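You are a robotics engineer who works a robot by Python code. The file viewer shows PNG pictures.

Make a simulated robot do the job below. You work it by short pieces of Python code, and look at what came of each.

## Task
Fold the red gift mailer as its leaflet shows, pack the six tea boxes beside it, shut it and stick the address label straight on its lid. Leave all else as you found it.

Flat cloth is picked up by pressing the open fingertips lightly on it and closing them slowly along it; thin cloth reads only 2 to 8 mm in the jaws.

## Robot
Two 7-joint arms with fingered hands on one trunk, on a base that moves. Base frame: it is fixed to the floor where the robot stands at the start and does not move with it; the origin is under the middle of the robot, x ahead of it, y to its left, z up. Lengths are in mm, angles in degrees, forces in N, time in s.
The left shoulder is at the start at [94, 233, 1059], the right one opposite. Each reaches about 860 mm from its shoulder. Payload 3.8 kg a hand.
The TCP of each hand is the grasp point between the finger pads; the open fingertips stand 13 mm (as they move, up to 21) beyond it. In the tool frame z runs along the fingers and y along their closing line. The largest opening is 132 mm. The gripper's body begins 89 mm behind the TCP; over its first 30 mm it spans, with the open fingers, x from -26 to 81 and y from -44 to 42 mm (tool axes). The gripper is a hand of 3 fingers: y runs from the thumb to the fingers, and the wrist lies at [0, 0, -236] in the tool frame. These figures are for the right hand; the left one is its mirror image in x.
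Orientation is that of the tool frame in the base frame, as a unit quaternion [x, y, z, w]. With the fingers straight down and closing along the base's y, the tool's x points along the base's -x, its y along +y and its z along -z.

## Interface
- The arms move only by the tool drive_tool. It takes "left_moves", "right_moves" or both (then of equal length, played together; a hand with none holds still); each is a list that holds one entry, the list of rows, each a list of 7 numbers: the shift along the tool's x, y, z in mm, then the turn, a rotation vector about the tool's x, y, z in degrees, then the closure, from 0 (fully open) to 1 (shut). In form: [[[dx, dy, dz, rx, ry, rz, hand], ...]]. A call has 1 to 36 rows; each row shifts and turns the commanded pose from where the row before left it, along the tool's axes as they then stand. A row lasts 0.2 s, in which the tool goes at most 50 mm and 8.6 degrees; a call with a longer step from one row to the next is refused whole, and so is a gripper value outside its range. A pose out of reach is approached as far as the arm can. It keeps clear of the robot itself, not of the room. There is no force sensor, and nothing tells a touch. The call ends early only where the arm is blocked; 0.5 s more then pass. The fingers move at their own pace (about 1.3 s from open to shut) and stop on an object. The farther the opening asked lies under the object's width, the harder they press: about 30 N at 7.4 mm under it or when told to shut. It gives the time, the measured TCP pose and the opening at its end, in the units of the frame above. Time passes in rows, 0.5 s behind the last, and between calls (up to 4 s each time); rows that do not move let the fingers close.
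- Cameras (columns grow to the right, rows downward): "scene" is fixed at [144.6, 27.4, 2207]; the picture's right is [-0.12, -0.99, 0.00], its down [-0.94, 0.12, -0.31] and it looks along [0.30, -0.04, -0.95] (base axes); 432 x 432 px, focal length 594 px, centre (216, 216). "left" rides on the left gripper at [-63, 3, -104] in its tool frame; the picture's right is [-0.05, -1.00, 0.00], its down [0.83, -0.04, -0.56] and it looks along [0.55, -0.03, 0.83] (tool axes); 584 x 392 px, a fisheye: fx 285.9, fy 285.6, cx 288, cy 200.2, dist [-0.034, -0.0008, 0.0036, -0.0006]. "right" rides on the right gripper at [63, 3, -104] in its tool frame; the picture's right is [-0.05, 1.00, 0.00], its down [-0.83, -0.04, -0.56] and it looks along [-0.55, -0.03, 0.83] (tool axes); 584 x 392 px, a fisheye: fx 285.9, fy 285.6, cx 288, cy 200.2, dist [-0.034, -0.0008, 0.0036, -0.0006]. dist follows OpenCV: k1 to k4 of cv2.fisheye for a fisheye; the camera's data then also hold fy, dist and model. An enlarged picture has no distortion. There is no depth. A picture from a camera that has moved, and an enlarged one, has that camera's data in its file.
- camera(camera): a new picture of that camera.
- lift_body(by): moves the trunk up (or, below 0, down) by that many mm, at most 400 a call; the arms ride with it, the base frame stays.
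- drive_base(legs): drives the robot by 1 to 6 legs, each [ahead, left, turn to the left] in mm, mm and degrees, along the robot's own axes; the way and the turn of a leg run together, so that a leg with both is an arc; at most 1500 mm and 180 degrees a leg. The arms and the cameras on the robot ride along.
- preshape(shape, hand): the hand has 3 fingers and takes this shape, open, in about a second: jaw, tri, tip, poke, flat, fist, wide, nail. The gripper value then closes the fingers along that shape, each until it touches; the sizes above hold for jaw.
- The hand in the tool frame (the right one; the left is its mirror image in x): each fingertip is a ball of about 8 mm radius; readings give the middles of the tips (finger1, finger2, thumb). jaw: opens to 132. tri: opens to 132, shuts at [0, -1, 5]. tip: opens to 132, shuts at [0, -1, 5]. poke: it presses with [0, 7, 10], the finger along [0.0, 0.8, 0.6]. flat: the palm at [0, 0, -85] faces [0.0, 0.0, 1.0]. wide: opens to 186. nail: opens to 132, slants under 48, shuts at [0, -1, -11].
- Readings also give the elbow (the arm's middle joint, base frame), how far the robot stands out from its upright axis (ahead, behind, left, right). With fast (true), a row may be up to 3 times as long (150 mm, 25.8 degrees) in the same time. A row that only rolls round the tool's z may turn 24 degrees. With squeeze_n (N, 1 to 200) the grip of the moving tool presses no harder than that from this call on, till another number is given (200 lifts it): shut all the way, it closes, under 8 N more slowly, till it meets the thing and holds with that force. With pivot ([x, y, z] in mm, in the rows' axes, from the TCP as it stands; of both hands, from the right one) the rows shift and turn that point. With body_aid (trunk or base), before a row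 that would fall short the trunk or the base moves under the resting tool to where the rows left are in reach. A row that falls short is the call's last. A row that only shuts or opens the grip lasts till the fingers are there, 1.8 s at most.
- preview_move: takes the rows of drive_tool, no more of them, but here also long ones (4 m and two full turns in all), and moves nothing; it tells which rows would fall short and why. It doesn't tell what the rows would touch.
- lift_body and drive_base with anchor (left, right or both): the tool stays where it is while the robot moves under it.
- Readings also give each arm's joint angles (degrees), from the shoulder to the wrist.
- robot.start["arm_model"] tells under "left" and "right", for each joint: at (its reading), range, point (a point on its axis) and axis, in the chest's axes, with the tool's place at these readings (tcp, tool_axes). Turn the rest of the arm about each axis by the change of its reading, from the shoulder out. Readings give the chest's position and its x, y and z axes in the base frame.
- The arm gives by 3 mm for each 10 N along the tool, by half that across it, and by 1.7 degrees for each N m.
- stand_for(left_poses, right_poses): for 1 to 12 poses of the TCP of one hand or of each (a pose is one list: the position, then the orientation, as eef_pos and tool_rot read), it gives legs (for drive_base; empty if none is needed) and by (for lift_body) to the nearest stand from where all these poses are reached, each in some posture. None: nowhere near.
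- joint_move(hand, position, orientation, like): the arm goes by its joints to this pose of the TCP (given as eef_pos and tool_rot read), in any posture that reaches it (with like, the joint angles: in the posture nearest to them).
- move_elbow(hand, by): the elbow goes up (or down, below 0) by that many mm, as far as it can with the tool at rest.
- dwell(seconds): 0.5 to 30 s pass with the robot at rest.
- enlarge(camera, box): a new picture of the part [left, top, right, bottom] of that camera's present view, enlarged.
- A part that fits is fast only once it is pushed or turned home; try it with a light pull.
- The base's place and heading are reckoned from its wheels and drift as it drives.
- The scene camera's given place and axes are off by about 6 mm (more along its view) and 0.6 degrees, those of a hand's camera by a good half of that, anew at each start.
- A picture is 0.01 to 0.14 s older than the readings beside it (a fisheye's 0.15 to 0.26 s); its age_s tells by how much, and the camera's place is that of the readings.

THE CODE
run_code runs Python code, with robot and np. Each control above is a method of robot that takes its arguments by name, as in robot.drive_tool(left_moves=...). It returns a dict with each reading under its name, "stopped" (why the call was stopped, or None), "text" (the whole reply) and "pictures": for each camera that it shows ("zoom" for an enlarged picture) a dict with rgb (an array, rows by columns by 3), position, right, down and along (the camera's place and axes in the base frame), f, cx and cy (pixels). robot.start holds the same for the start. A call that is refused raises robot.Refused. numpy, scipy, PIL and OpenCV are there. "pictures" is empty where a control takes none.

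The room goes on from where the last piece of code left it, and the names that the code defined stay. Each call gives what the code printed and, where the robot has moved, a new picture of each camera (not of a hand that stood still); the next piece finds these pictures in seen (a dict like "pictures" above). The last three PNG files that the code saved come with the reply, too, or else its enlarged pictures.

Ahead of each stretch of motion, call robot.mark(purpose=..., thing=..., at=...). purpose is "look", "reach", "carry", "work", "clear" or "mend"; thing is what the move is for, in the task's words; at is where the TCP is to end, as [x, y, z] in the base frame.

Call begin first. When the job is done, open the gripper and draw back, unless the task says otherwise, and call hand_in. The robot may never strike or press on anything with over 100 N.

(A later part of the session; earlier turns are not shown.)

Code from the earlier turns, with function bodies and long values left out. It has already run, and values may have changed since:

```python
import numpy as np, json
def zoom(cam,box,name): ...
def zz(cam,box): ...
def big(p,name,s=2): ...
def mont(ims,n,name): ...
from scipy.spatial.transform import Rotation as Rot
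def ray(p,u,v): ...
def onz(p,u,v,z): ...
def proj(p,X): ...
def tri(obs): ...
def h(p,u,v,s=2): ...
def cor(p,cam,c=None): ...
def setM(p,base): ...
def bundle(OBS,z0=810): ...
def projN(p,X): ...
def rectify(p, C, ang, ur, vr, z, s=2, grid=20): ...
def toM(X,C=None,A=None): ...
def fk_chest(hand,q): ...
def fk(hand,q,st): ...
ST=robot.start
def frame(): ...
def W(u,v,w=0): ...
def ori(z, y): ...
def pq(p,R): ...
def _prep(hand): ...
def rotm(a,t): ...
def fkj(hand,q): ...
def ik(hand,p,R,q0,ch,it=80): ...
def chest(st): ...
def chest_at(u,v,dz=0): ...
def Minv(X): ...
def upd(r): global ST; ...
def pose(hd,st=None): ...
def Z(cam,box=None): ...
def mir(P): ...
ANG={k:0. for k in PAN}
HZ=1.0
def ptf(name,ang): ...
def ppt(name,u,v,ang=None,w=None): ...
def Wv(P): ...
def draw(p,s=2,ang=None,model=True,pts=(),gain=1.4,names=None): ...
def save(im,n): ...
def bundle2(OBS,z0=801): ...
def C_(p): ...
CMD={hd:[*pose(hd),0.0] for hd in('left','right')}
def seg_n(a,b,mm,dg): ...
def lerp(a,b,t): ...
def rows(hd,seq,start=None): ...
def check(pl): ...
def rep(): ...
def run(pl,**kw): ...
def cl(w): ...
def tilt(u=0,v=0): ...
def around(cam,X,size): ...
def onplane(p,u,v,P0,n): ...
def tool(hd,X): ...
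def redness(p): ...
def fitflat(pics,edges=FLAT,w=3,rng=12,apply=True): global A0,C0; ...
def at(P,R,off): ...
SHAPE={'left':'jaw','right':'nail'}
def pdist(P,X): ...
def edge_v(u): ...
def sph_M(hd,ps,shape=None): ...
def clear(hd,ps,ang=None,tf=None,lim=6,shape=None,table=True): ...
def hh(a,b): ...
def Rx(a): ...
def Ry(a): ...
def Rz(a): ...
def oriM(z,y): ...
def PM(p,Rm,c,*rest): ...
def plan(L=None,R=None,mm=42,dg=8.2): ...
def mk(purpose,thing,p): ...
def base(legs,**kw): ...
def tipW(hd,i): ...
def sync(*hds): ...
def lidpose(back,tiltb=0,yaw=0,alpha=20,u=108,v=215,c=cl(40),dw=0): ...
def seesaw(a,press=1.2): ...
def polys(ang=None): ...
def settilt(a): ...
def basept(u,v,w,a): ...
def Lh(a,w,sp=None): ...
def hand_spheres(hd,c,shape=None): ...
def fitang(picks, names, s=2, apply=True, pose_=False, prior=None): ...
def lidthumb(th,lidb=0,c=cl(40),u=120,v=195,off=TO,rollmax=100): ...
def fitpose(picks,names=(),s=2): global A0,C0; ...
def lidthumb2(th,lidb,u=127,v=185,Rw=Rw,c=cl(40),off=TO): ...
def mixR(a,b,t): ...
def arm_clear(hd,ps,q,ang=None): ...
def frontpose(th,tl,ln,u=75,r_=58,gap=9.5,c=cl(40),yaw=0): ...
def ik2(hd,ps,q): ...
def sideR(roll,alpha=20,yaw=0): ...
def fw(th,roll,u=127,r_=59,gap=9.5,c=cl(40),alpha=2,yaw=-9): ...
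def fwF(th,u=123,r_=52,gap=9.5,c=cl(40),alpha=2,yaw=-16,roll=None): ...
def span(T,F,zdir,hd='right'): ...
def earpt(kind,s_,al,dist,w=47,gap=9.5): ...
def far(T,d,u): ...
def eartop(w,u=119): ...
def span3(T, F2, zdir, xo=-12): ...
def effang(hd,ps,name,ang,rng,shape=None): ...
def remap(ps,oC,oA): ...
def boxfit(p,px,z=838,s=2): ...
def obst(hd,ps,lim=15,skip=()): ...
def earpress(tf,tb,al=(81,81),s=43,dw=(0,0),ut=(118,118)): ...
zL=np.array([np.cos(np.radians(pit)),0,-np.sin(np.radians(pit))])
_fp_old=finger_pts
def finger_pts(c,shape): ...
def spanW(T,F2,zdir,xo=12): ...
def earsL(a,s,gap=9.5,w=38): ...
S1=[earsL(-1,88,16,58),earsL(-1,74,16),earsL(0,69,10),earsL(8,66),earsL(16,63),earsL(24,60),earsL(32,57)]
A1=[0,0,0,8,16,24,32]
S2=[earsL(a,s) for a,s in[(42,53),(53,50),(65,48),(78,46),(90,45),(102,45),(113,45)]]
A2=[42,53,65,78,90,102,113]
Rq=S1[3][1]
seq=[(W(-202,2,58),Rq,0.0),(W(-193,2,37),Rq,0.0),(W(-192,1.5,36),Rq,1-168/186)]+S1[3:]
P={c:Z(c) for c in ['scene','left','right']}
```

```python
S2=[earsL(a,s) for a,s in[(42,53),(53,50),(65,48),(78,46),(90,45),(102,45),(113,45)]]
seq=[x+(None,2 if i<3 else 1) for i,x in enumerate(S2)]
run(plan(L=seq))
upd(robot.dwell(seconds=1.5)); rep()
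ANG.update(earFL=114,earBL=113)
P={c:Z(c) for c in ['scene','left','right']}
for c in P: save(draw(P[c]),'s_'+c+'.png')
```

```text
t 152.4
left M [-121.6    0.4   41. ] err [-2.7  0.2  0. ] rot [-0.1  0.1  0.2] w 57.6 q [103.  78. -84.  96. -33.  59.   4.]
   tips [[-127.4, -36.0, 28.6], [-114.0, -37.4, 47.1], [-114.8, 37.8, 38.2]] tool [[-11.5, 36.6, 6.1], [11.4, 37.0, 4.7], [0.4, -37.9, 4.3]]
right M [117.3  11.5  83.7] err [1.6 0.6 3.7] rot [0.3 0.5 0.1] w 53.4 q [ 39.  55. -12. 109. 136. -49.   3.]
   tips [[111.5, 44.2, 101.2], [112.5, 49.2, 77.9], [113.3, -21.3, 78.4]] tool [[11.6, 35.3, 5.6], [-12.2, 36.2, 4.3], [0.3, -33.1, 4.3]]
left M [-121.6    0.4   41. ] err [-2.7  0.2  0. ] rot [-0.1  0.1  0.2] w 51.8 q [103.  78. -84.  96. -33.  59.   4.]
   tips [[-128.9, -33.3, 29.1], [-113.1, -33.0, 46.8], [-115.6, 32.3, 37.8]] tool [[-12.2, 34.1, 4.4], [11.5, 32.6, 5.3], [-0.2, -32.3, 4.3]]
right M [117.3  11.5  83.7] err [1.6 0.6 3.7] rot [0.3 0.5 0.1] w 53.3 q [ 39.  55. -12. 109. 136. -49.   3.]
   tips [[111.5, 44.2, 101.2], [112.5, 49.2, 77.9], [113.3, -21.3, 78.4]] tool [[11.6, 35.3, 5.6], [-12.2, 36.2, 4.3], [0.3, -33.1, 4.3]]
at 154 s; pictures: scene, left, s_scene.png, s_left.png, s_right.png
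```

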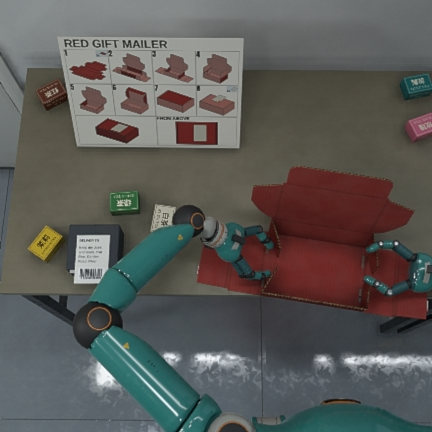

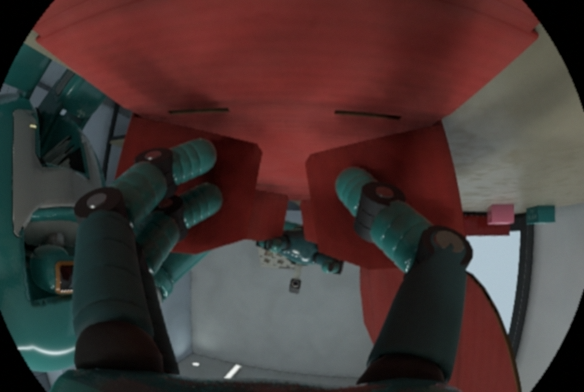

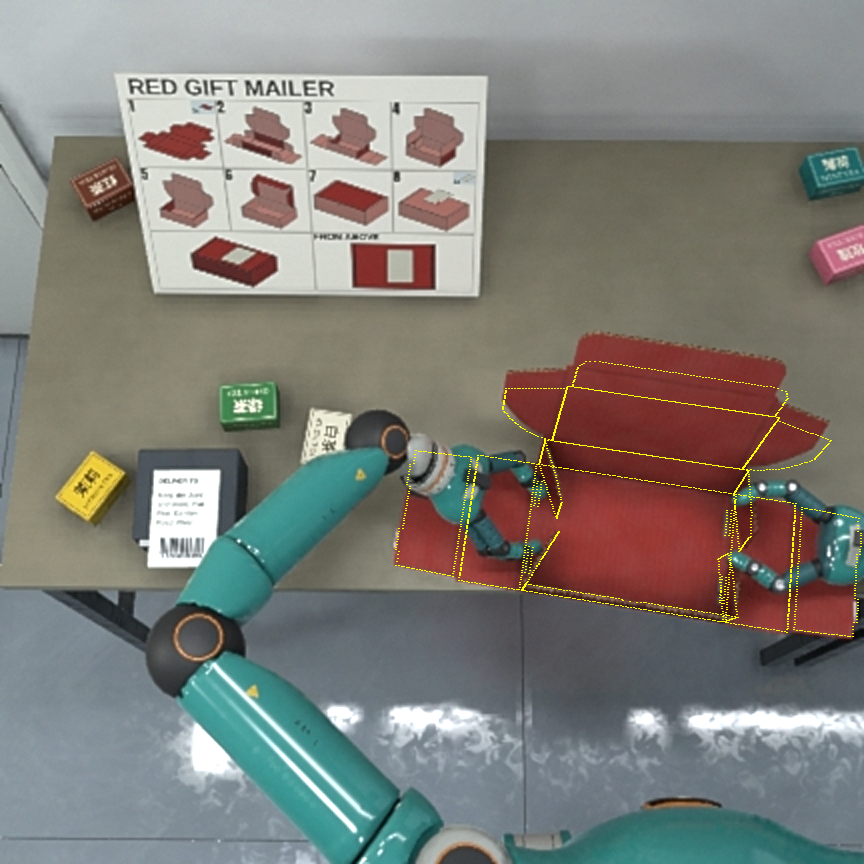

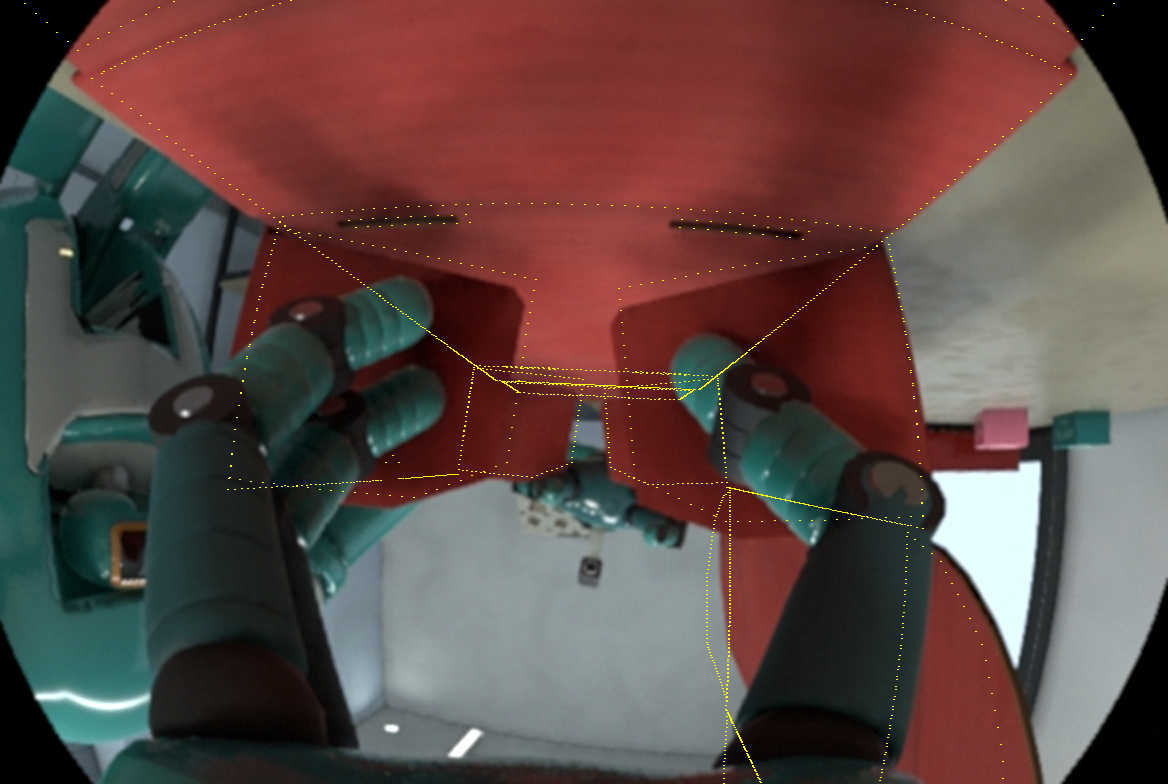

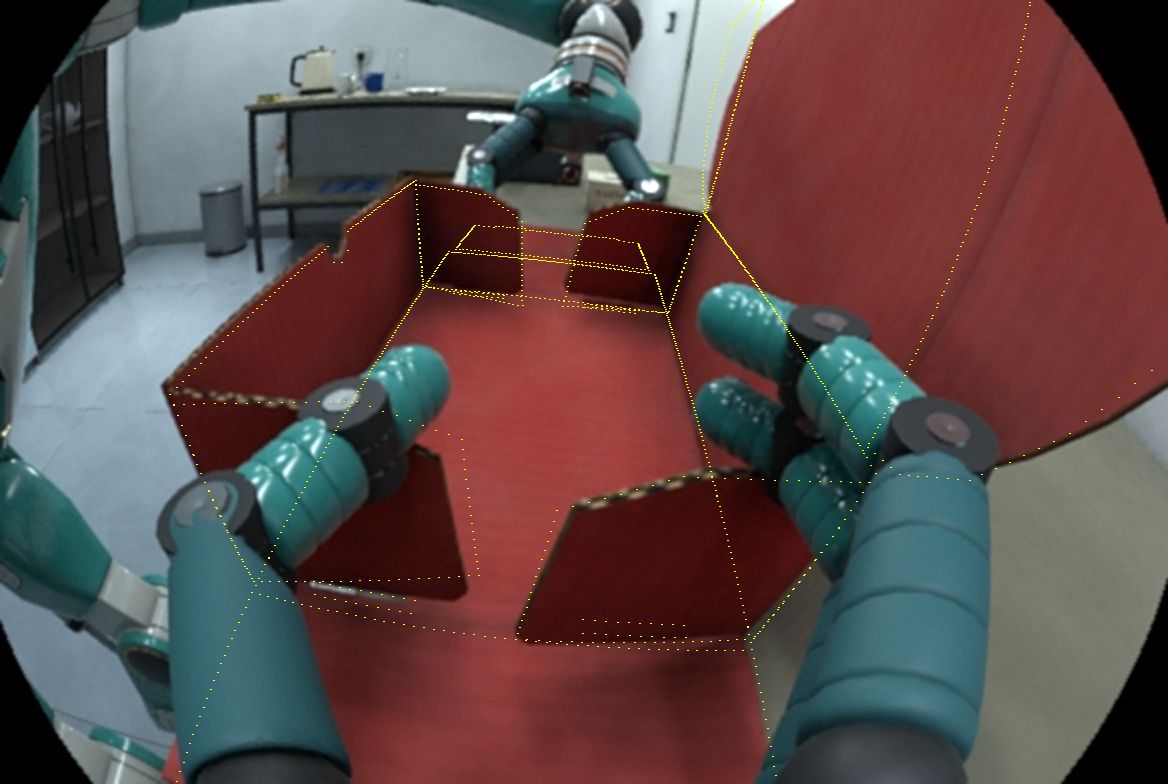

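```python
ANG.update(front=81,back=79,lid=2,earFL=88,earBL=88,earFR=90,earBR=82)
def clh(hd,o): return 1-o/(186. if SHAPE[hd]=='wide' else 132.)
def sang(S,t1,t23,a=None): return {**(a or ANG),'side'+S:t1,'strip'+S:t23*0.52,'inner'+S:t23*0.48}
def sideRot(S,p,yaw=0):
    sg=1 if S=='R' else -1; pr=np.radians(p)
    return Rz(-sg*yaw)@oriM([-sg*np.cos(pr),0,-np.sin(pr)],[-sg*np.sin(pr),0,np.cos(pr)])
def byF(S,F,p,o,yaw=0):
    hd='right' if S=='R' else 'left'; Rm=sideRot(S,p,yaw)
    return (W(*(np.array(F,float)-Rm@np.array([0,o/2+8,5.5]))),frame()@Rm,clh(hd,o))
def sidept(S,t1,t23,rT,dF,v0,gT=9.5,gF=9.5):
    sg=1 if S=='R' else -1; a=sang(S,t1,t23)
    return ppt('side'+S,sg*(124+rT),v0,a,w=HZ-gT),ppt('inner'+S,sg*(205.5+dF),v0,a,w=HZ-gF)
def byTF(S,T,F,yaw=0):
    sg=1 if S=='R' else -1; d=F-T; D=np.hypot(d[0],d[2]); p=np.degrees(np.arctan2(-sg*d[0],d[2]))+np.degrees(np.arctan2(-1.3,D))
    return byF(S,F,p,D-17,yaw),p,D-17
RLp=frame()@oriM(tilt(8,0),[0,-1,0])
pL=Minv(CMD['left'][0]); R0=CMD['left'][1]
Lw=[(W(-150,0,48),R0,clh('left',55)),(W(-146,0,100),mixR(R0,RLp,0.35),0.9),(W(-70,3,112),mixR(R0,RLp,0.8),1.0),(W(-28,5,75),RLp,1.0),(W(-25,5,24),RLp,1.0),(W(-25,5,5),RLp,1.0,10)]
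pl=plan(L=Lw); q=ST['left_joint angles']
for a_ in pl['left']:
    q,e,m,ac=arm_clear('left',a_,q); print(Minv(a_[0]).round(0),clear('left',a_,lim=10),e,m,ac)
check(pl); LP=Lw
# right: to the hook and on
Rh=frame()@sideRot('R',0,-12); print((frame().T@Rh).round(2))
```

```text
[-150.    0.   48.] {'earFL/f2tip': 9.1} 0.0 51 (132, 'flapL')
[-148.    0.   74.] {'earFL/f2tip': 6.7} 0.0 47 (123, 'flapL')
[-146.   -0.  100.] {} 0.0 44 (127, 'flapL')
[-121.    1.  104.] {} 0.0 41 (116, 'flapL')
[-95.   2. 108.] {} 0.0 40 (102, 'tuck')
[-70.   3. 112.] {} 0.0 40 (87, 'tuck')
[-49.   4.  94.] {} 0.0 39 (78, 'tuck')
[-28.   5.  75.] {} 0.0 38 (75, 'tuck')
[-27.   5.  50.] {} 0.0 40 (71, 'tuck')
[-25.   5.  24.] {'base/f1tip': 9.8} 0.0 41 (67, 'tuck')
[-25.   5.  14.] {'base/f1tip': 0.3, 'base/f1l0': 4.0, 'base/f2tip': 3.7, 'base/f2l0': 7.3, 'base/thtip': 3.5, 'base/thl0': 7.2, 'table/f1tip': 2.8, 'table/f1l0': 6.5, 'table/f2tip': 6.2, 'table/f2l0': 9.8, 'table/thtip': 6.0, 'table/thl0': 9.7} 0.0 41 (65, 'tuck')
[-25.   5.   5.] {'base/f1tip': -9.2, 'base/f1l0': -5.5, 'base/f2tip': -5.8, 'base/f2l0': -2.2, 'base/thtip': -6.0, 'base/thl0': -2.3, 'table/f1tip': -6.7, 'table/f1l0': -3.0, 'table/f2tip': -3.3, 'table/f2l0': 0.3, 'table/thtip': -3.5, 'table/thl0': 0.2} 0.0 41 (64, 'lid')
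left 12 rows; ik err 0.0 margin 39 q [118.  52. -87. 103. -82.  71.  67.] elbow [-317. -134.  294.]
every row is in reach
left fingertips at the last pose, as now bent (base frame): [[422.0, -204.0, 797.0], [417.0, -227.0, 801.0], [489.0, -235.0, 800.0]]
[[ 0.21  0.   -0.98]
 [-0.98  0.   -0.21]
 [ 0.    1.    0.  ]]
at 154 s; pictures: scene
```

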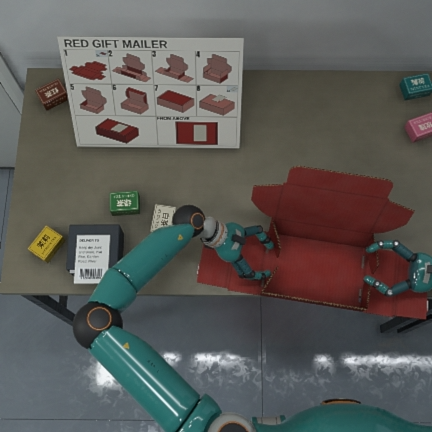

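```python
RLp=frame()@oriM(tilt(0,0),[0,-1,0])
LP=[(W(-150,0,48),R0,clh('left',55)),(W(-148,0,102),mixR(R0,RLp,0.3),0.9),(W(-70,3,112),mixR(R0,RLp,0.8),1.0),(W(-32,5,75),RLp,1.0),(W(-30,5,24),RLp,1.0),(W(-30,5,4.5),RLp,1.0,10)]
hook0=byF('R',(300,-57,-17),0,64,14); hook1=byF('R',(264,-57,-17),0,64,14)
pR,RR=CMD['right'][0].copy(),CMD['right'][1]
RW=[(pR+[0,0,16],RR,cl(62)),(W(165,0,100),mixR(RR,hook0[1],0.15),cl(64)),(W(275,-60,85),mixR(RR,hook0[1],0.7),cl(64)),(W(308,-75,35),hook0[1],cl(64)),(hook0[0]+frame()@[0,-8,0],hook0[1],hook0[2]),hook1]
pl=plan(R=RW); q=ST['right_joint angles']
for a_ in pl['right']:
    q,e,m,ac=arm_clear('right',a_,q); print(Minv(a_[0]).round(0),clear('right',a_,lim=10),e,m,q.round(0))
check(pl)
def sidepath(S,vs=-57):
    out=[]
    for t1,t23,dF,v0,p,yaw in[(7,5,60,vs,0,14),(17,12,57,vs,0,14),(28,20,54,vs,0,13),(40,28,51,vs+4,2,11)]:
        T,F=sidept(S,t1,t23,48,dF,v0); out.append((byF(S,F,p,64,yaw),sang(S,t1,t23),p,64))
    for t1,t23,rT,dF,v0,yaw in[(52,34,47,48,-42,8),(66,40,47,48,-28,4),(79,45,47,48,-14,0),(89,55,46,48,-5,0),(90.5,75,44,48,0,0),(90.5,95,43,47,0,0),(90.5,112,41,47,0,0),(90.5,128,38,47,0,0),(90.5,143,35,47,0,0),(90.5,157,32,47,0,0),(90.5,169,29,47,0,0),(90.5,180,27,47,0,0)]:
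        T,F=sidept(S,t1,t23,rT,dF,v0); ps,p,o=byTF(S,T,F,yaw); out.append((ps,sang(S,t1,t23),p,o))
    return out
SP=sidepath('R')
for ps,a,p,o in SP:
    q,e,m,ac=arm_clear('right',ps,q,a); print(round(a['sideR']),round(a['stripR']/0.52),Minv(ps[0]).round(0),round(p),round(o),{k:v for k,v in clear('right',ps,a,lim=6).items() if not(k.endswith('tip') and abs(v)<1.5)},hh(LP[-1],ps)[0],e,m,q.round(0))
```

```text
[116.  11.  96.] {'earFR/thtip': 9.9, 'earFR/thl0': 5.3, 'earBR/f2l0': 7.2} 0.0 33 [ 38.  46.  -3. 111. 123. -57.  15.]
[140.   5.  98.] {} 0.0 32 [ 35.  41.   6. 112. 118. -65.  13.]
[165.   0. 100.] {} 0.0 31 [ 33.  38.  13. 113. 116. -70.  10.]
[183. -10.  98.] {} 0.0 29 [ 30.  35.  17. 115. 115. -74.   3.]
[202. -20.  95.] {} 0.0 27 [ 27.  34.  21. 117. 115. -76.  -4.]
[220. -30.  92.] {} 0.0 25 [ 24.  34.  25. 119. 116. -77. -11.]
[238. -40.  90.] {} 0.0 24 [ 21.  33.  28. 120. 117. -78. -19.]
[257. -50.  88.] {} 0.0 24 [ 17.  32.  31. 120. 119. -80. -28.]
[275. -60.  85.] {} 0.0 24 [ 15.  32.  34. 120. 121. -81. -37.]
[286. -65.  68.] {} 0.0 25 [ 12.  30.  35. 119. 121. -82. -48.]
[297. -70.  52.] {} 0.0 27 [ 10.  28.  36. 117. 121. -83. -60.]
[308. -75.  35.] {} 0.0 29 [  8.  26.  36. 115. 122. -84. -72.]
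[307. -72.   4.] {} 0.0 31 [  8.  26.  33. 110. 121. -84. -78.]
[306. -69. -26.] {} 0.0 31 [  8.  26.  30. 106. 121. -84. -83.]
[305. -66. -57.] {} 0.0 30 [  9.  25.  28. 100. 120. -85. -89.]
[269. -58. -57.] {'innerR/f1tip': 8.5, 'innerR/f1l0': 2.1, 'innerR/f1l1': 7.4, 'innerR/f2tip': 8.5, 'innerR/f2l0': 2.7, 'innerR/f2l1': 8.8} 0.0 34 [ 10.  23.  24. 103. 117. -81. -87.]
right 16 rows; ik err 0.0 margin 24 q [ 10.  23.  24. 103. 116. -81. -87.] elbow [ 459. -412.  -47.]
every row is in reach
right fingertips at the last pose, as now bent (base frame): [[304.0, -482.0, 779.0], [325.0, -494.0, 780.0], [314.0, -489.0, 710.0]]
7 5 [271. -58. -26.] 0 64 {'innerR/f1l0': -2.9, 'innerR/f2l0': -1.5} 263 0.0 35 [ 10.  24.  26. 108. 118. -80. -82.]
17 12 [261. -58.   5.] 0 64 {'innerR/f1l0': -1.0, 'innerR/f2l0': 1.8} 244 0.0 30 [ 10.  25.  27. 114. 117. -77. -76.]
28 20 [244. -58.  34.] 0 64 {'innerR/f1tip': -2.0, 'innerR/f1l0': 0.3, 'innerR/f2tip': 2.0, 'innerR/f2l0': 4.3} 219 0.0 25 [ 11.  26.  26. 119. 116. -75. -70.]
40 28 [220. -54.  59.] 2 64 {'innerR/f1tip': -2.1, 'innerR/f1l0': 1.8, 'innerR/f2tip': 2.1} 190 0.0 21 [ 15.  28.  24. 123. 113. -73. -63.]
52 34 [177. -41.  72.] -18 68 {'sideR/thl0': 5.1, 'innerR/f1tip': -1.7, 'innerR/f1l0': 4.0, 'innerR/f2tip': 1.7, 'table/thl1': 3.3, 'table/block': -2.2} 159 0.0 30 [ 21.  15.  20. 114. 120. -76. -74.]
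66 40 [156. -28.  83.] 0 68 {'sideR/thl0': 4.9, 'innerR/f1l0': 4.9} 123 0.0 24 [ 27.  28.  16. 120. 109. -72. -57.]
79 45 [134. -14.  88.] 16 68 {'sideR/thl0': 4.9, 'innerR/f1l0': 5.7, 'innerR/f2l0': 5.7} 90 0.0 24 [ 38.  42.   8. 120. 103. -73. -44.]
89 55 [115.  -5.  85.] 32 67 {'earFR/thtip': 5.2, 'sideR/thl0': 4.8, 'innerR/f1l0': 5.7, 'innerR/f2l0': 5.7} 61 0.0 22 [ 50.  53.  -4. 122.  96. -73. -30.]
90 75 [107.  -0.  77.] 45 65 {'earBR/thtip': 3.3, 'earBR/thl0': 4.7, 'sideR/thl0': 4.5, 'innerR/f1l0': 5.6, 'innerR/f2l0': 5.6} 52 0.0 22 [ 62.  60. -17. 122.  92. -76. -21.]
90 95 [104.  -0.  69.] 57 58 {'earBR/thtip': 3.1, 'earBR/thl0': 4.5, 'sideR/thl0': 4.0, 'innerR/f1l0': 5.5, 'innerR/f2l0': 5.5} 49 0.0 23 [ 75.  63. -31. 121.  91. -78. -14.]
90 112 [103.  -0.  60.] 66 52 {'earBR/thtip': 2.7, 'earBR/thl0': 4.0, 'sideR/thl0': 3.6, 'innerR/f1l0': 5.3, 'innerR/f2l0': 5.3} 47 0.0 25 [ 87.  64. -44. 119.  91. -81.  -9.]
90 128 [104.  -0.  52.] 73 45 {'earBR/thtip': 2.2, 'earBR/thl0': 3.5, 'sideR/thl0': 3.3, 'innerR/f1l0': 5.1, 'innerR/f2l0': 5.1} 45 0.0 26 [ 97.  64. -55. 118.  92. -82.  -6.]
90 143 [107.   0.  45.] 80 37 {'earFR/thtip': 6.0, 'earBR/thtip': 1.6, 'earBR/thl0': 2.9, 'sideR/thl0': 3.0, 'innerR/f1l0': 4.8, 'innerR/f2l0': 4.8} 47 0.0 28 [105.  63. -66. 116.  93. -83.  -4.]
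90 157 [111.   0.  39.] 85 28 {'earFR/thtip': 5.7, 'earBR/thl0': 2.3, 'sideR/thl0': 2.8, 'innerR/f1l0': 4.4, 'innerR/f2l0': 4.4} 52 0.0 30 [112.  61. -74. 114.  95. -83.  -3.]
90 169 [115.   0.  35.] 88 19 {'earFR/thtip': 5.5, 'earBR/thl0': 1.8, 'sideR/thl0': 2.8, 'innerR/f1l0': 4.0, 'innerR/f2l0': 4.0} 53 0.0 30 [116.  61. -79. 114.  96. -82.  -3.]
90 180 [119.  -0.  32.] 90 10 {'earFR/f1tip': 5.2, 'earFR/thtip': 5.3, 'earBR/thl0': 1.5, 'sideR/thl0': 2.9, 'innerR/f1l0': 3.6, 'innerR/f2l0': 3.6} 50 0.0 31 [118.  60. -83. 113.  96. -82.  -3.]
at 154 s; pictures: scene
```

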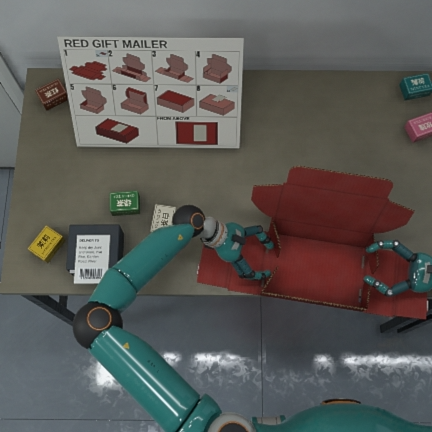

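```python
mk('reach','mailer base',LP[-1][0])
run(plan(L=LP),squeeze_n=25)
mk('reach','mailer right side flap',RW[-2][0])
run(plan(R=RW[:-1]))
```

```text
t 157.4
left M [-30.6   5.2  14.5] err [-0.6  0.2 10. ] rot [ 0.7 -0.1 -0.1] w 0.1 q [ 132.   48. -102.  102.  -76.   68.   68.]
   tips [[-42.8, 4.4, 10.9], [-18.5, 5.3, 10.9], [-30.3, 6.1, 13.3]] tool [[-12.2, 0.9, 3.6], [12.1, -0.1, 3.6], [0.3, -0.9, 1.2]]
right M [115.7   9.1  83.6] err [-0.  -1.8  3.6] rot [0.4 0.4 0. ] w 54.5 q [ 39.  55. -13. 109. 136. -49.   3.]
   tips [[109.8, 41.8, 101.2], [110.9, 46.8, 77.9], [111.6, -24.1, 78.1]] tool [[11.6, 35.3, 5.6], [-12.2, 36.2, 4.3], [0.3, -33.6, 4.4]]
t 161.4
left M [-30.6   5.3  14.4] err [-0.6  0.3  9.9] rot [ 0.8 -0.1  0. ] w 0.1 q [ 134.   48. -104.  102.  -74.   67.   67.]
   tips [[-42.7, 4.5, 10.8], [-18.4, 5.5, 10.8], [-30.3, 6.2, 13.2]] tool [[-12.2, 0.9, 3.6], [12.1, -0.1, 3.6], [0.3, -0.9, 1.2]]
right M [305.4 -67.8 -56.9] err [ 0.  -1.5  0.1] rot [-0.2  0.2 -0.2] w 63.2 q [  7.  29.  24. 101. 124. -80. -90.]
   tips [[298.0, -78.2, -18.5], [303.5, -54.8, -17.1], [301.1, -66.5, -97.1]] tool [[12.1, 38.3, 4.6], [-12.0, 39.9, 5.1], [-0.4, -40.2, 4.4]]
at 161 s; pictures: scene, right, left
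```

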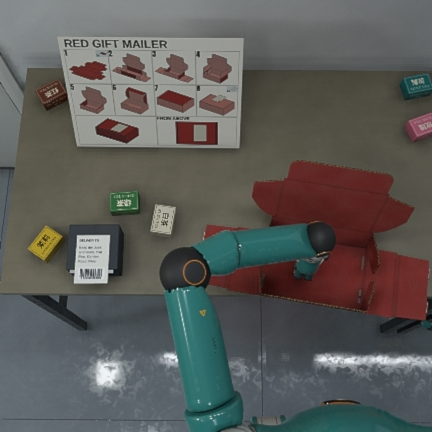

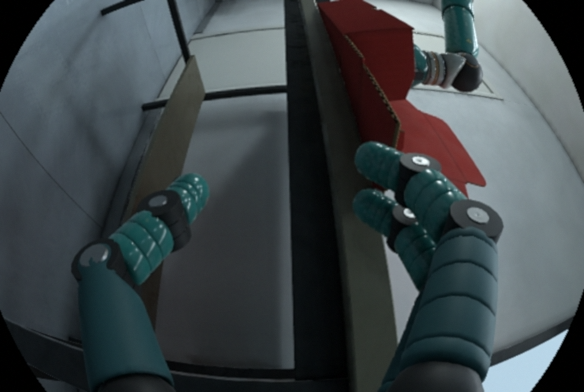

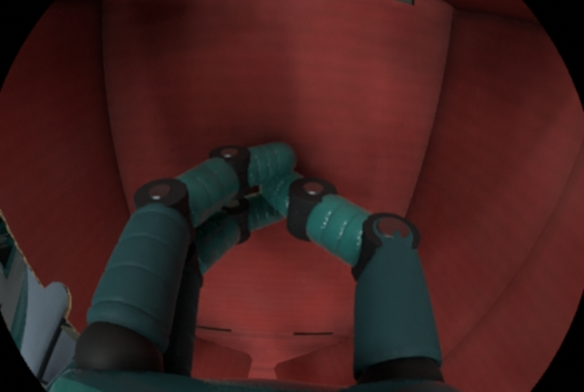

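```python
P={c:Z(c) for c in ['scene','left','right']}
for c in P: save(draw(P[c]),'s_'+c+'.png')
```

```text
at 161 s; pictures: s_scene.png, s_left.png, s_right.png
```

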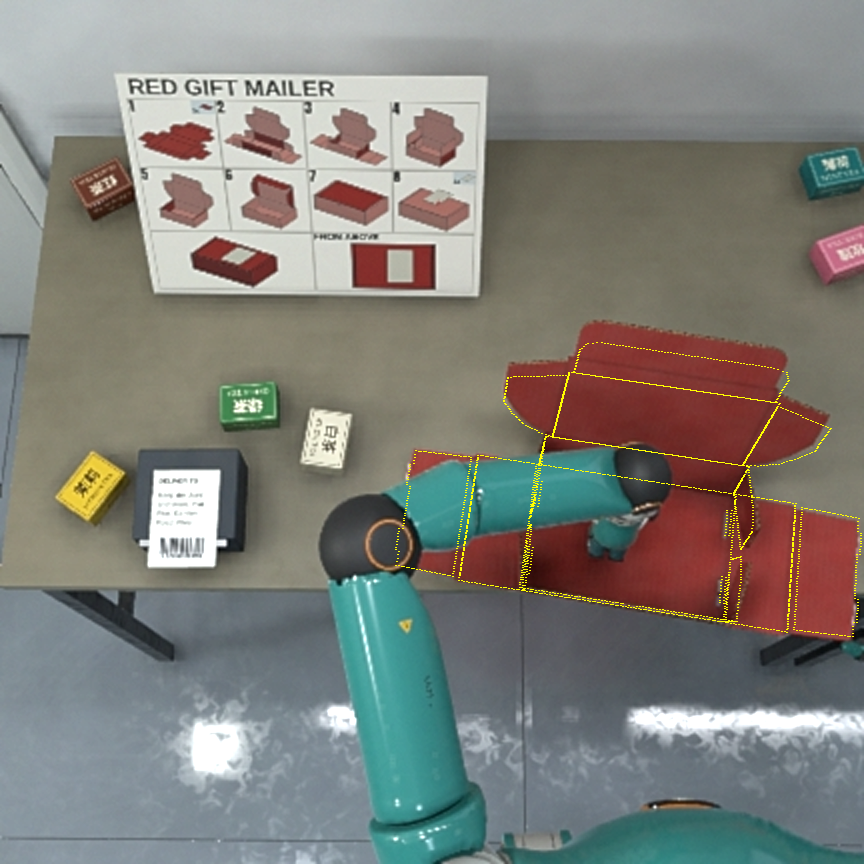

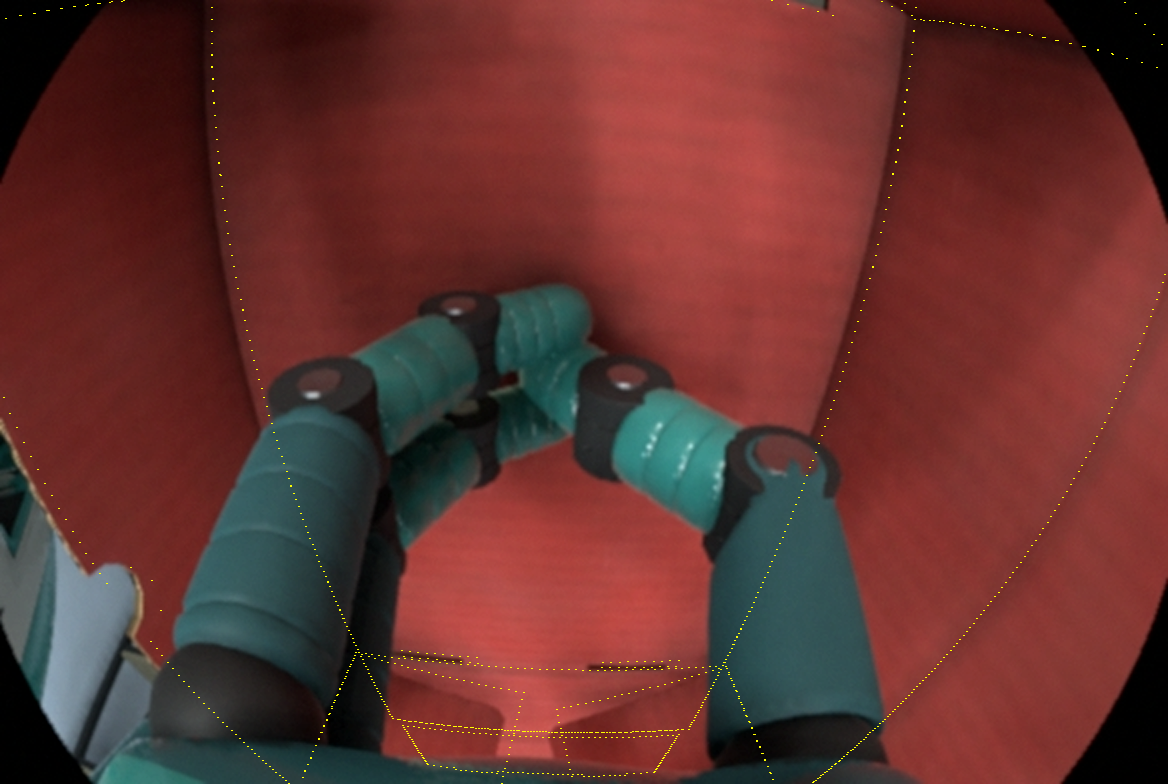

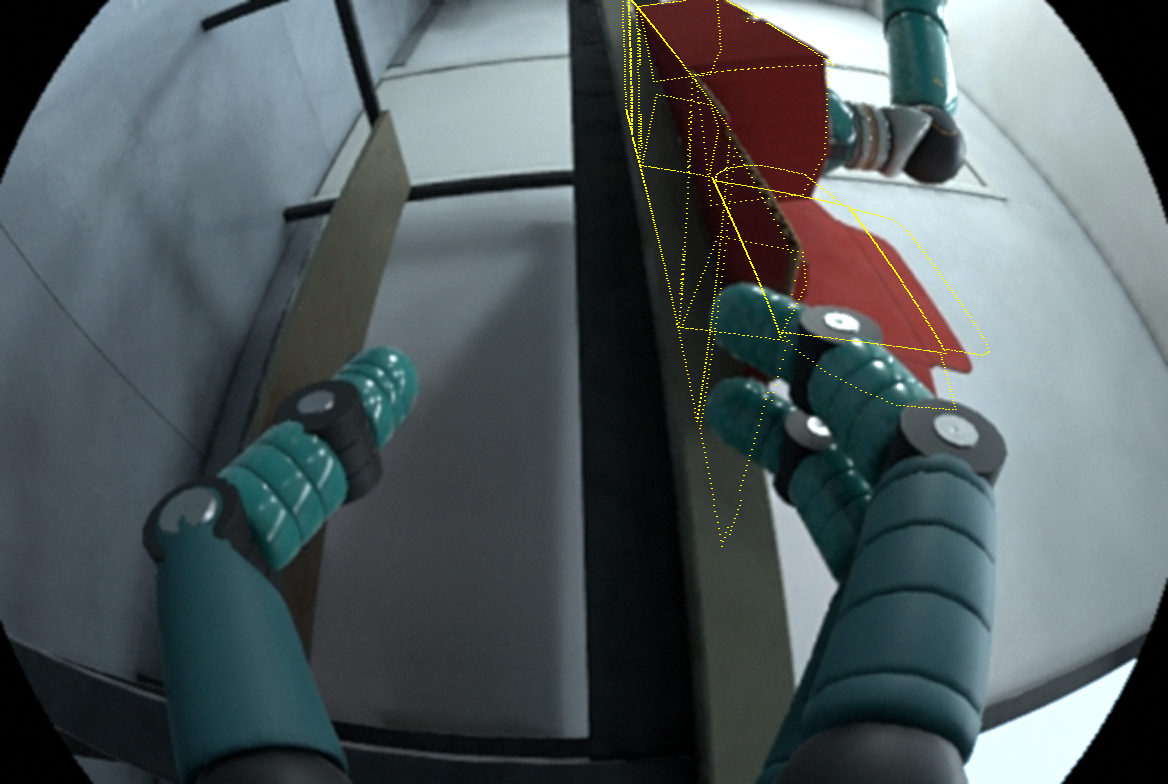

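```python
ANG.update(front=79,back=75.5,lid=1)
def sidepath(S,vs=-57):
    out=[]
    for t1,t23,dF,v0,p,yaw in[(7,5,58,vs,0,14),(17,12,56,vs,0,14),(28,20,53,vs,0,13),(40,28,50,vs+3,0,11),(53,34,48,vs+12,0,8)]:
        T,F=sidept(S,t1,t23,48,dF,v0); out.append((byF(S,F,p,66,yaw),sang(S,t1,t23),p,66))
    for t1,t23,rT,dF,v0,yaw in[(66,40,48,47,-28,4),(79,45,48,47,-14,0),(89,55,46,47,-5,0),(90.5,75,43,47,0,0),(90.5,95,41,46,0,0),(90.5,112,40,46,0,0),(90.5,128,38,46,0,0),(90.5,143,35,46,0,0),(90.5,157,32,46,0,0),(90.5,169,30,46,0,0),(90.5,180,29,46,0,0)]:
        T,F=sidept(S,t1,t23,rT,dF,v0); ps,p,o=byTF(S,T,F,yaw); out.append((ps,sang(S,t1,t23),p,o))
    return out
SP=sidepath('R')
for ps,a,p,o in SP[:9]: print(round(p),round(o),{k:v for k,v in clear('right',ps,a,lim=8).items() if k.startswith('table')})
mk('work','mailer right side wall',SP[7][0][0])
run(plan(R=[hook1]+[x[0]+(None,2) for x in SP[:8]]),squeeze_n=15)
ANG.update(SP[7][1])
```

```text
0 66 {}
0 66 {}
0 66 {}
0 66 {}
0 66 {}
0 66 {}
16 66 {}
32 66 {}
44 65 {}
t 165.4
left M [-30.5   5.4  14.3] err [-0.5  0.4  9.8] rot [ 0.8 -0.1  0. ] w 0.1 q [ 134.   48. -104.  102.  -75.   67.   67.]
   tips [[-42.2, 5.0, 11.0], [-18.4, 5.6, 10.7], [-30.2, 6.4, 13.1]] tool [[-11.7, 0.5, 3.3], [12.1, -0.1, 3.6], [0.3, -0.9, 1.2]]
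right M [115.7  -6.   85. ] err [ 0.1 -1.   0.2] rot [-0.1  0.  -0. ] w 65.3 q [ 50.  56.  -6. 122.  98. -70. -30.]
   tips [[89.6, -18.1, 117.1], [89.9, 5.5, 116.6], [134.5, -6.8, 46.9]] tool [[12.1, 41.0, 5.2], [-11.5, 40.5, 5.2], [0.7, -42.3, 4.2]]
at 165 s; pictures: scene, right
```

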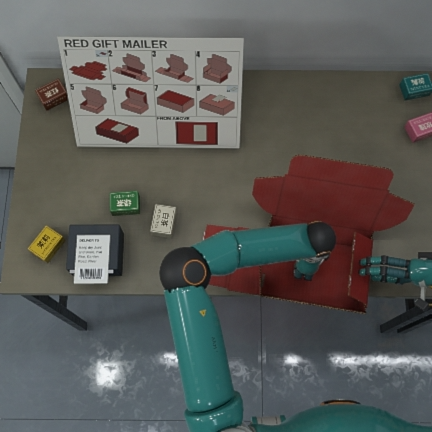

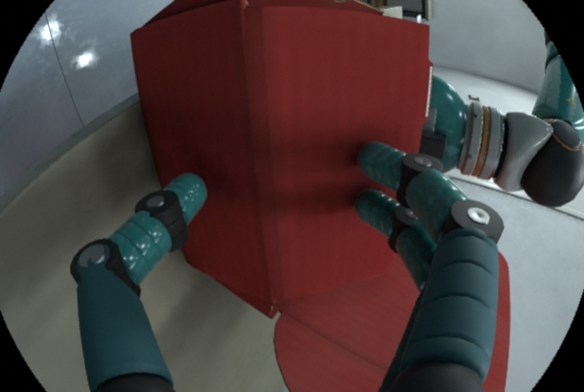

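```python
P={c:Z(c) for c in ['scene','left','right']}
for c in P: save(draw(P[c]),'s_'+c+'.png')
```

```text
at 165 s; pictures: s_scene.png, s_left.png, s_right.png
```

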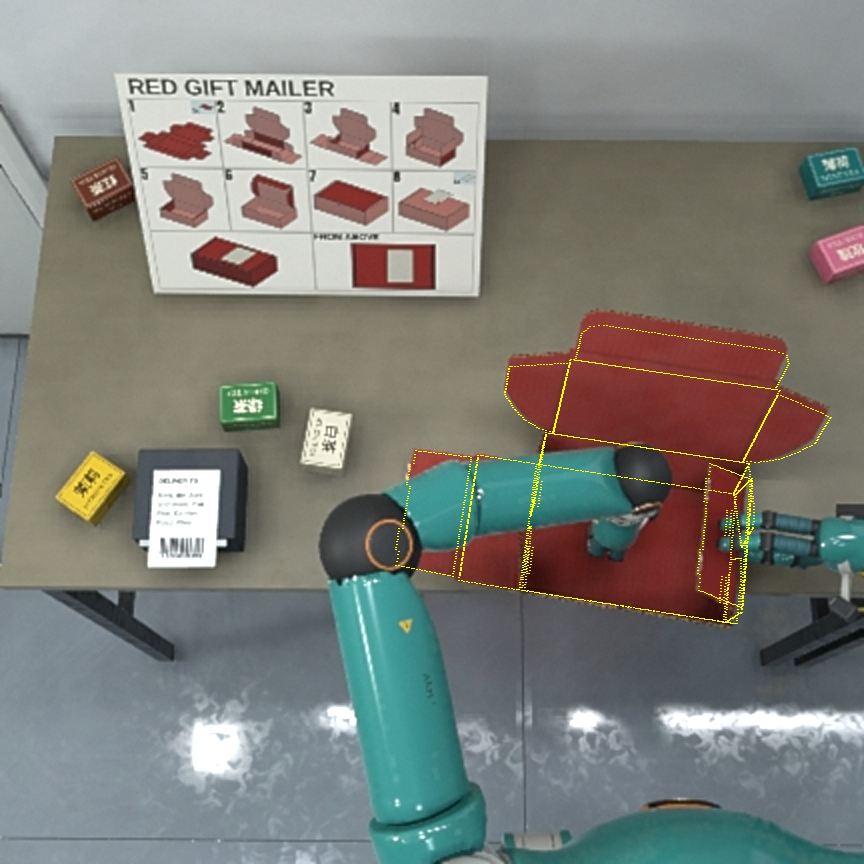

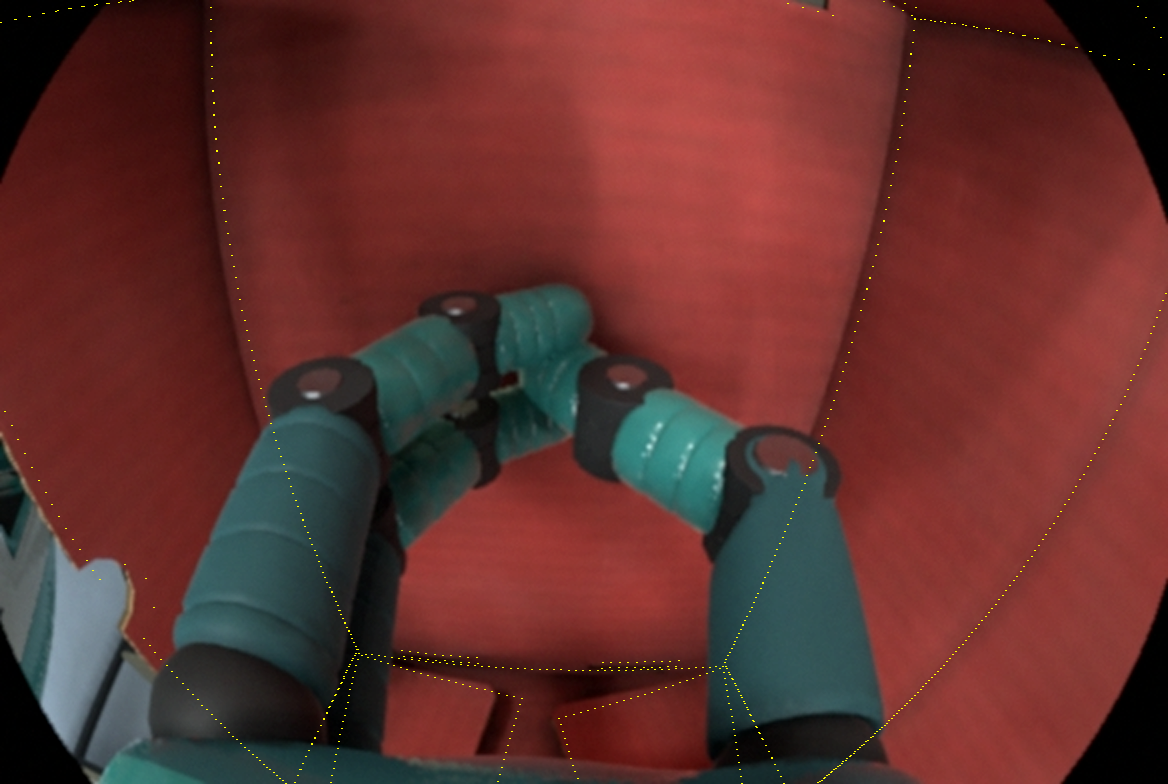

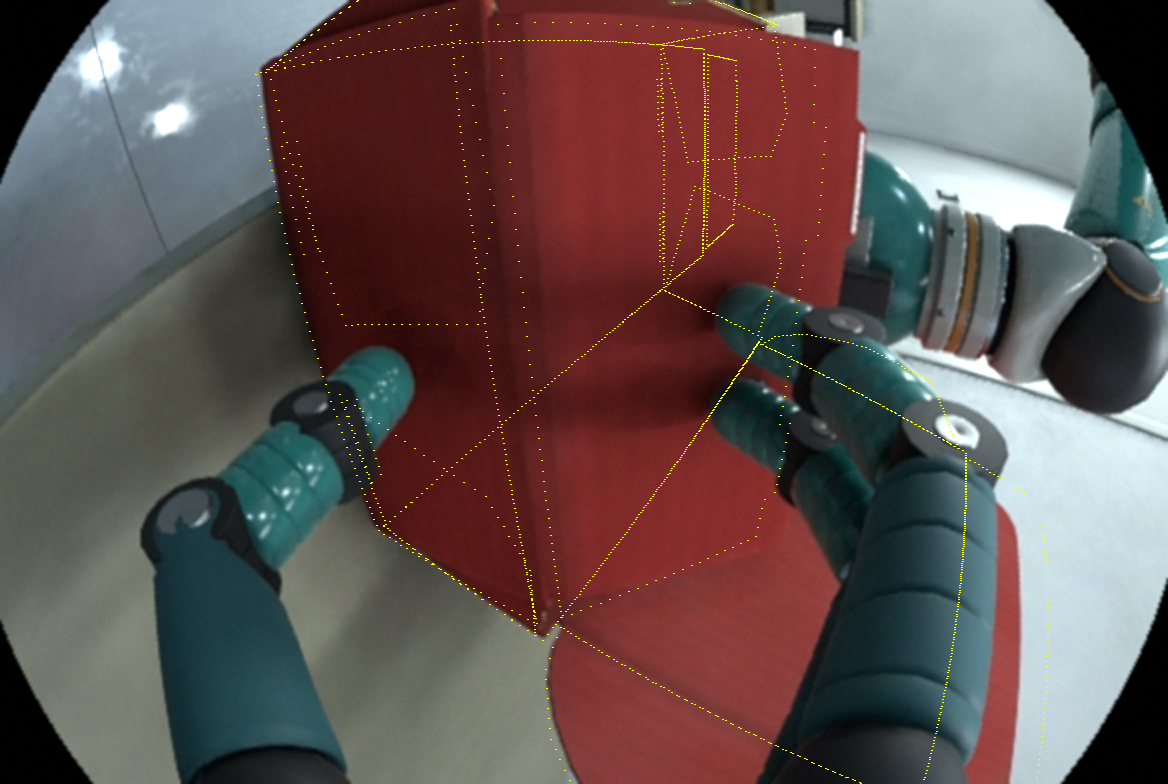

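```python
mk('work','mailer right inner panel',SP[-1][0][0])
run(plan(R=[x[0]+(None,2) for x in SP[8:12]]),squeeze_n=20)
ANG.update(SP[11][1])
```

```text
t 167.5
left M [-30.6   5.3  14.3] err [-0.6  0.3  9.8] rot [ 1.  -0.2 -0.1] w 0.1 q [ 134.   48. -104.  102.  -75.   67.   67.]
   tips [[-42.2, 4.9, 11.0], [-18.4, 5.5, 10.7], [-30.2, 6.2, 13.1]] tool [[-11.7, 0.5, 3.3], [12.1, -0.1, 3.6], [0.3, -0.9, 1.2]]
right M [105.5   0.3  76.3] err [ 0.9  0.3 23.8] rot [1.  4.  0.1] w 48.2 q [ 83.  55. -31. 118.  86. -96.  -8.]
   tips [[70.4, -12.7, 87.1], [70.8, 11.7, 86.8], [128.0, -0.3, 65.8]] tool [[12.8, 36.7, 2.6], [-11.6, 36.0, 3.2], [0.8, -24.8, 1.5]]
at 168 s; pictures: scene, right
```

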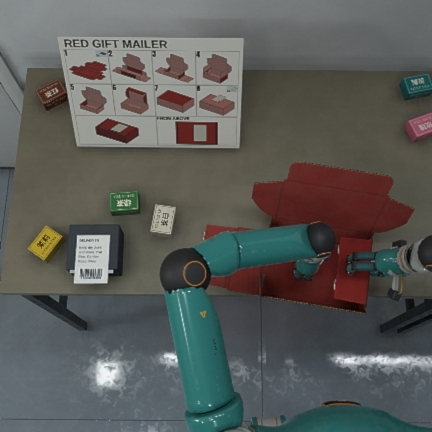

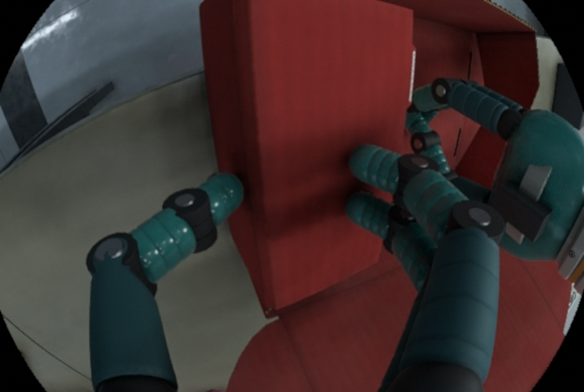

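```python
P={c:Z(c) for c in ['scene','left','right']}
for c in P: save(draw(P[c],names=['base','front','back','lid','tuck','flapR','sideR','stripR','innerR','earFR','earBR']),'s_'+c+'.png')
```

```text
at 170 s; pictures: s_scene.png, s_left.png, s_right.png
```

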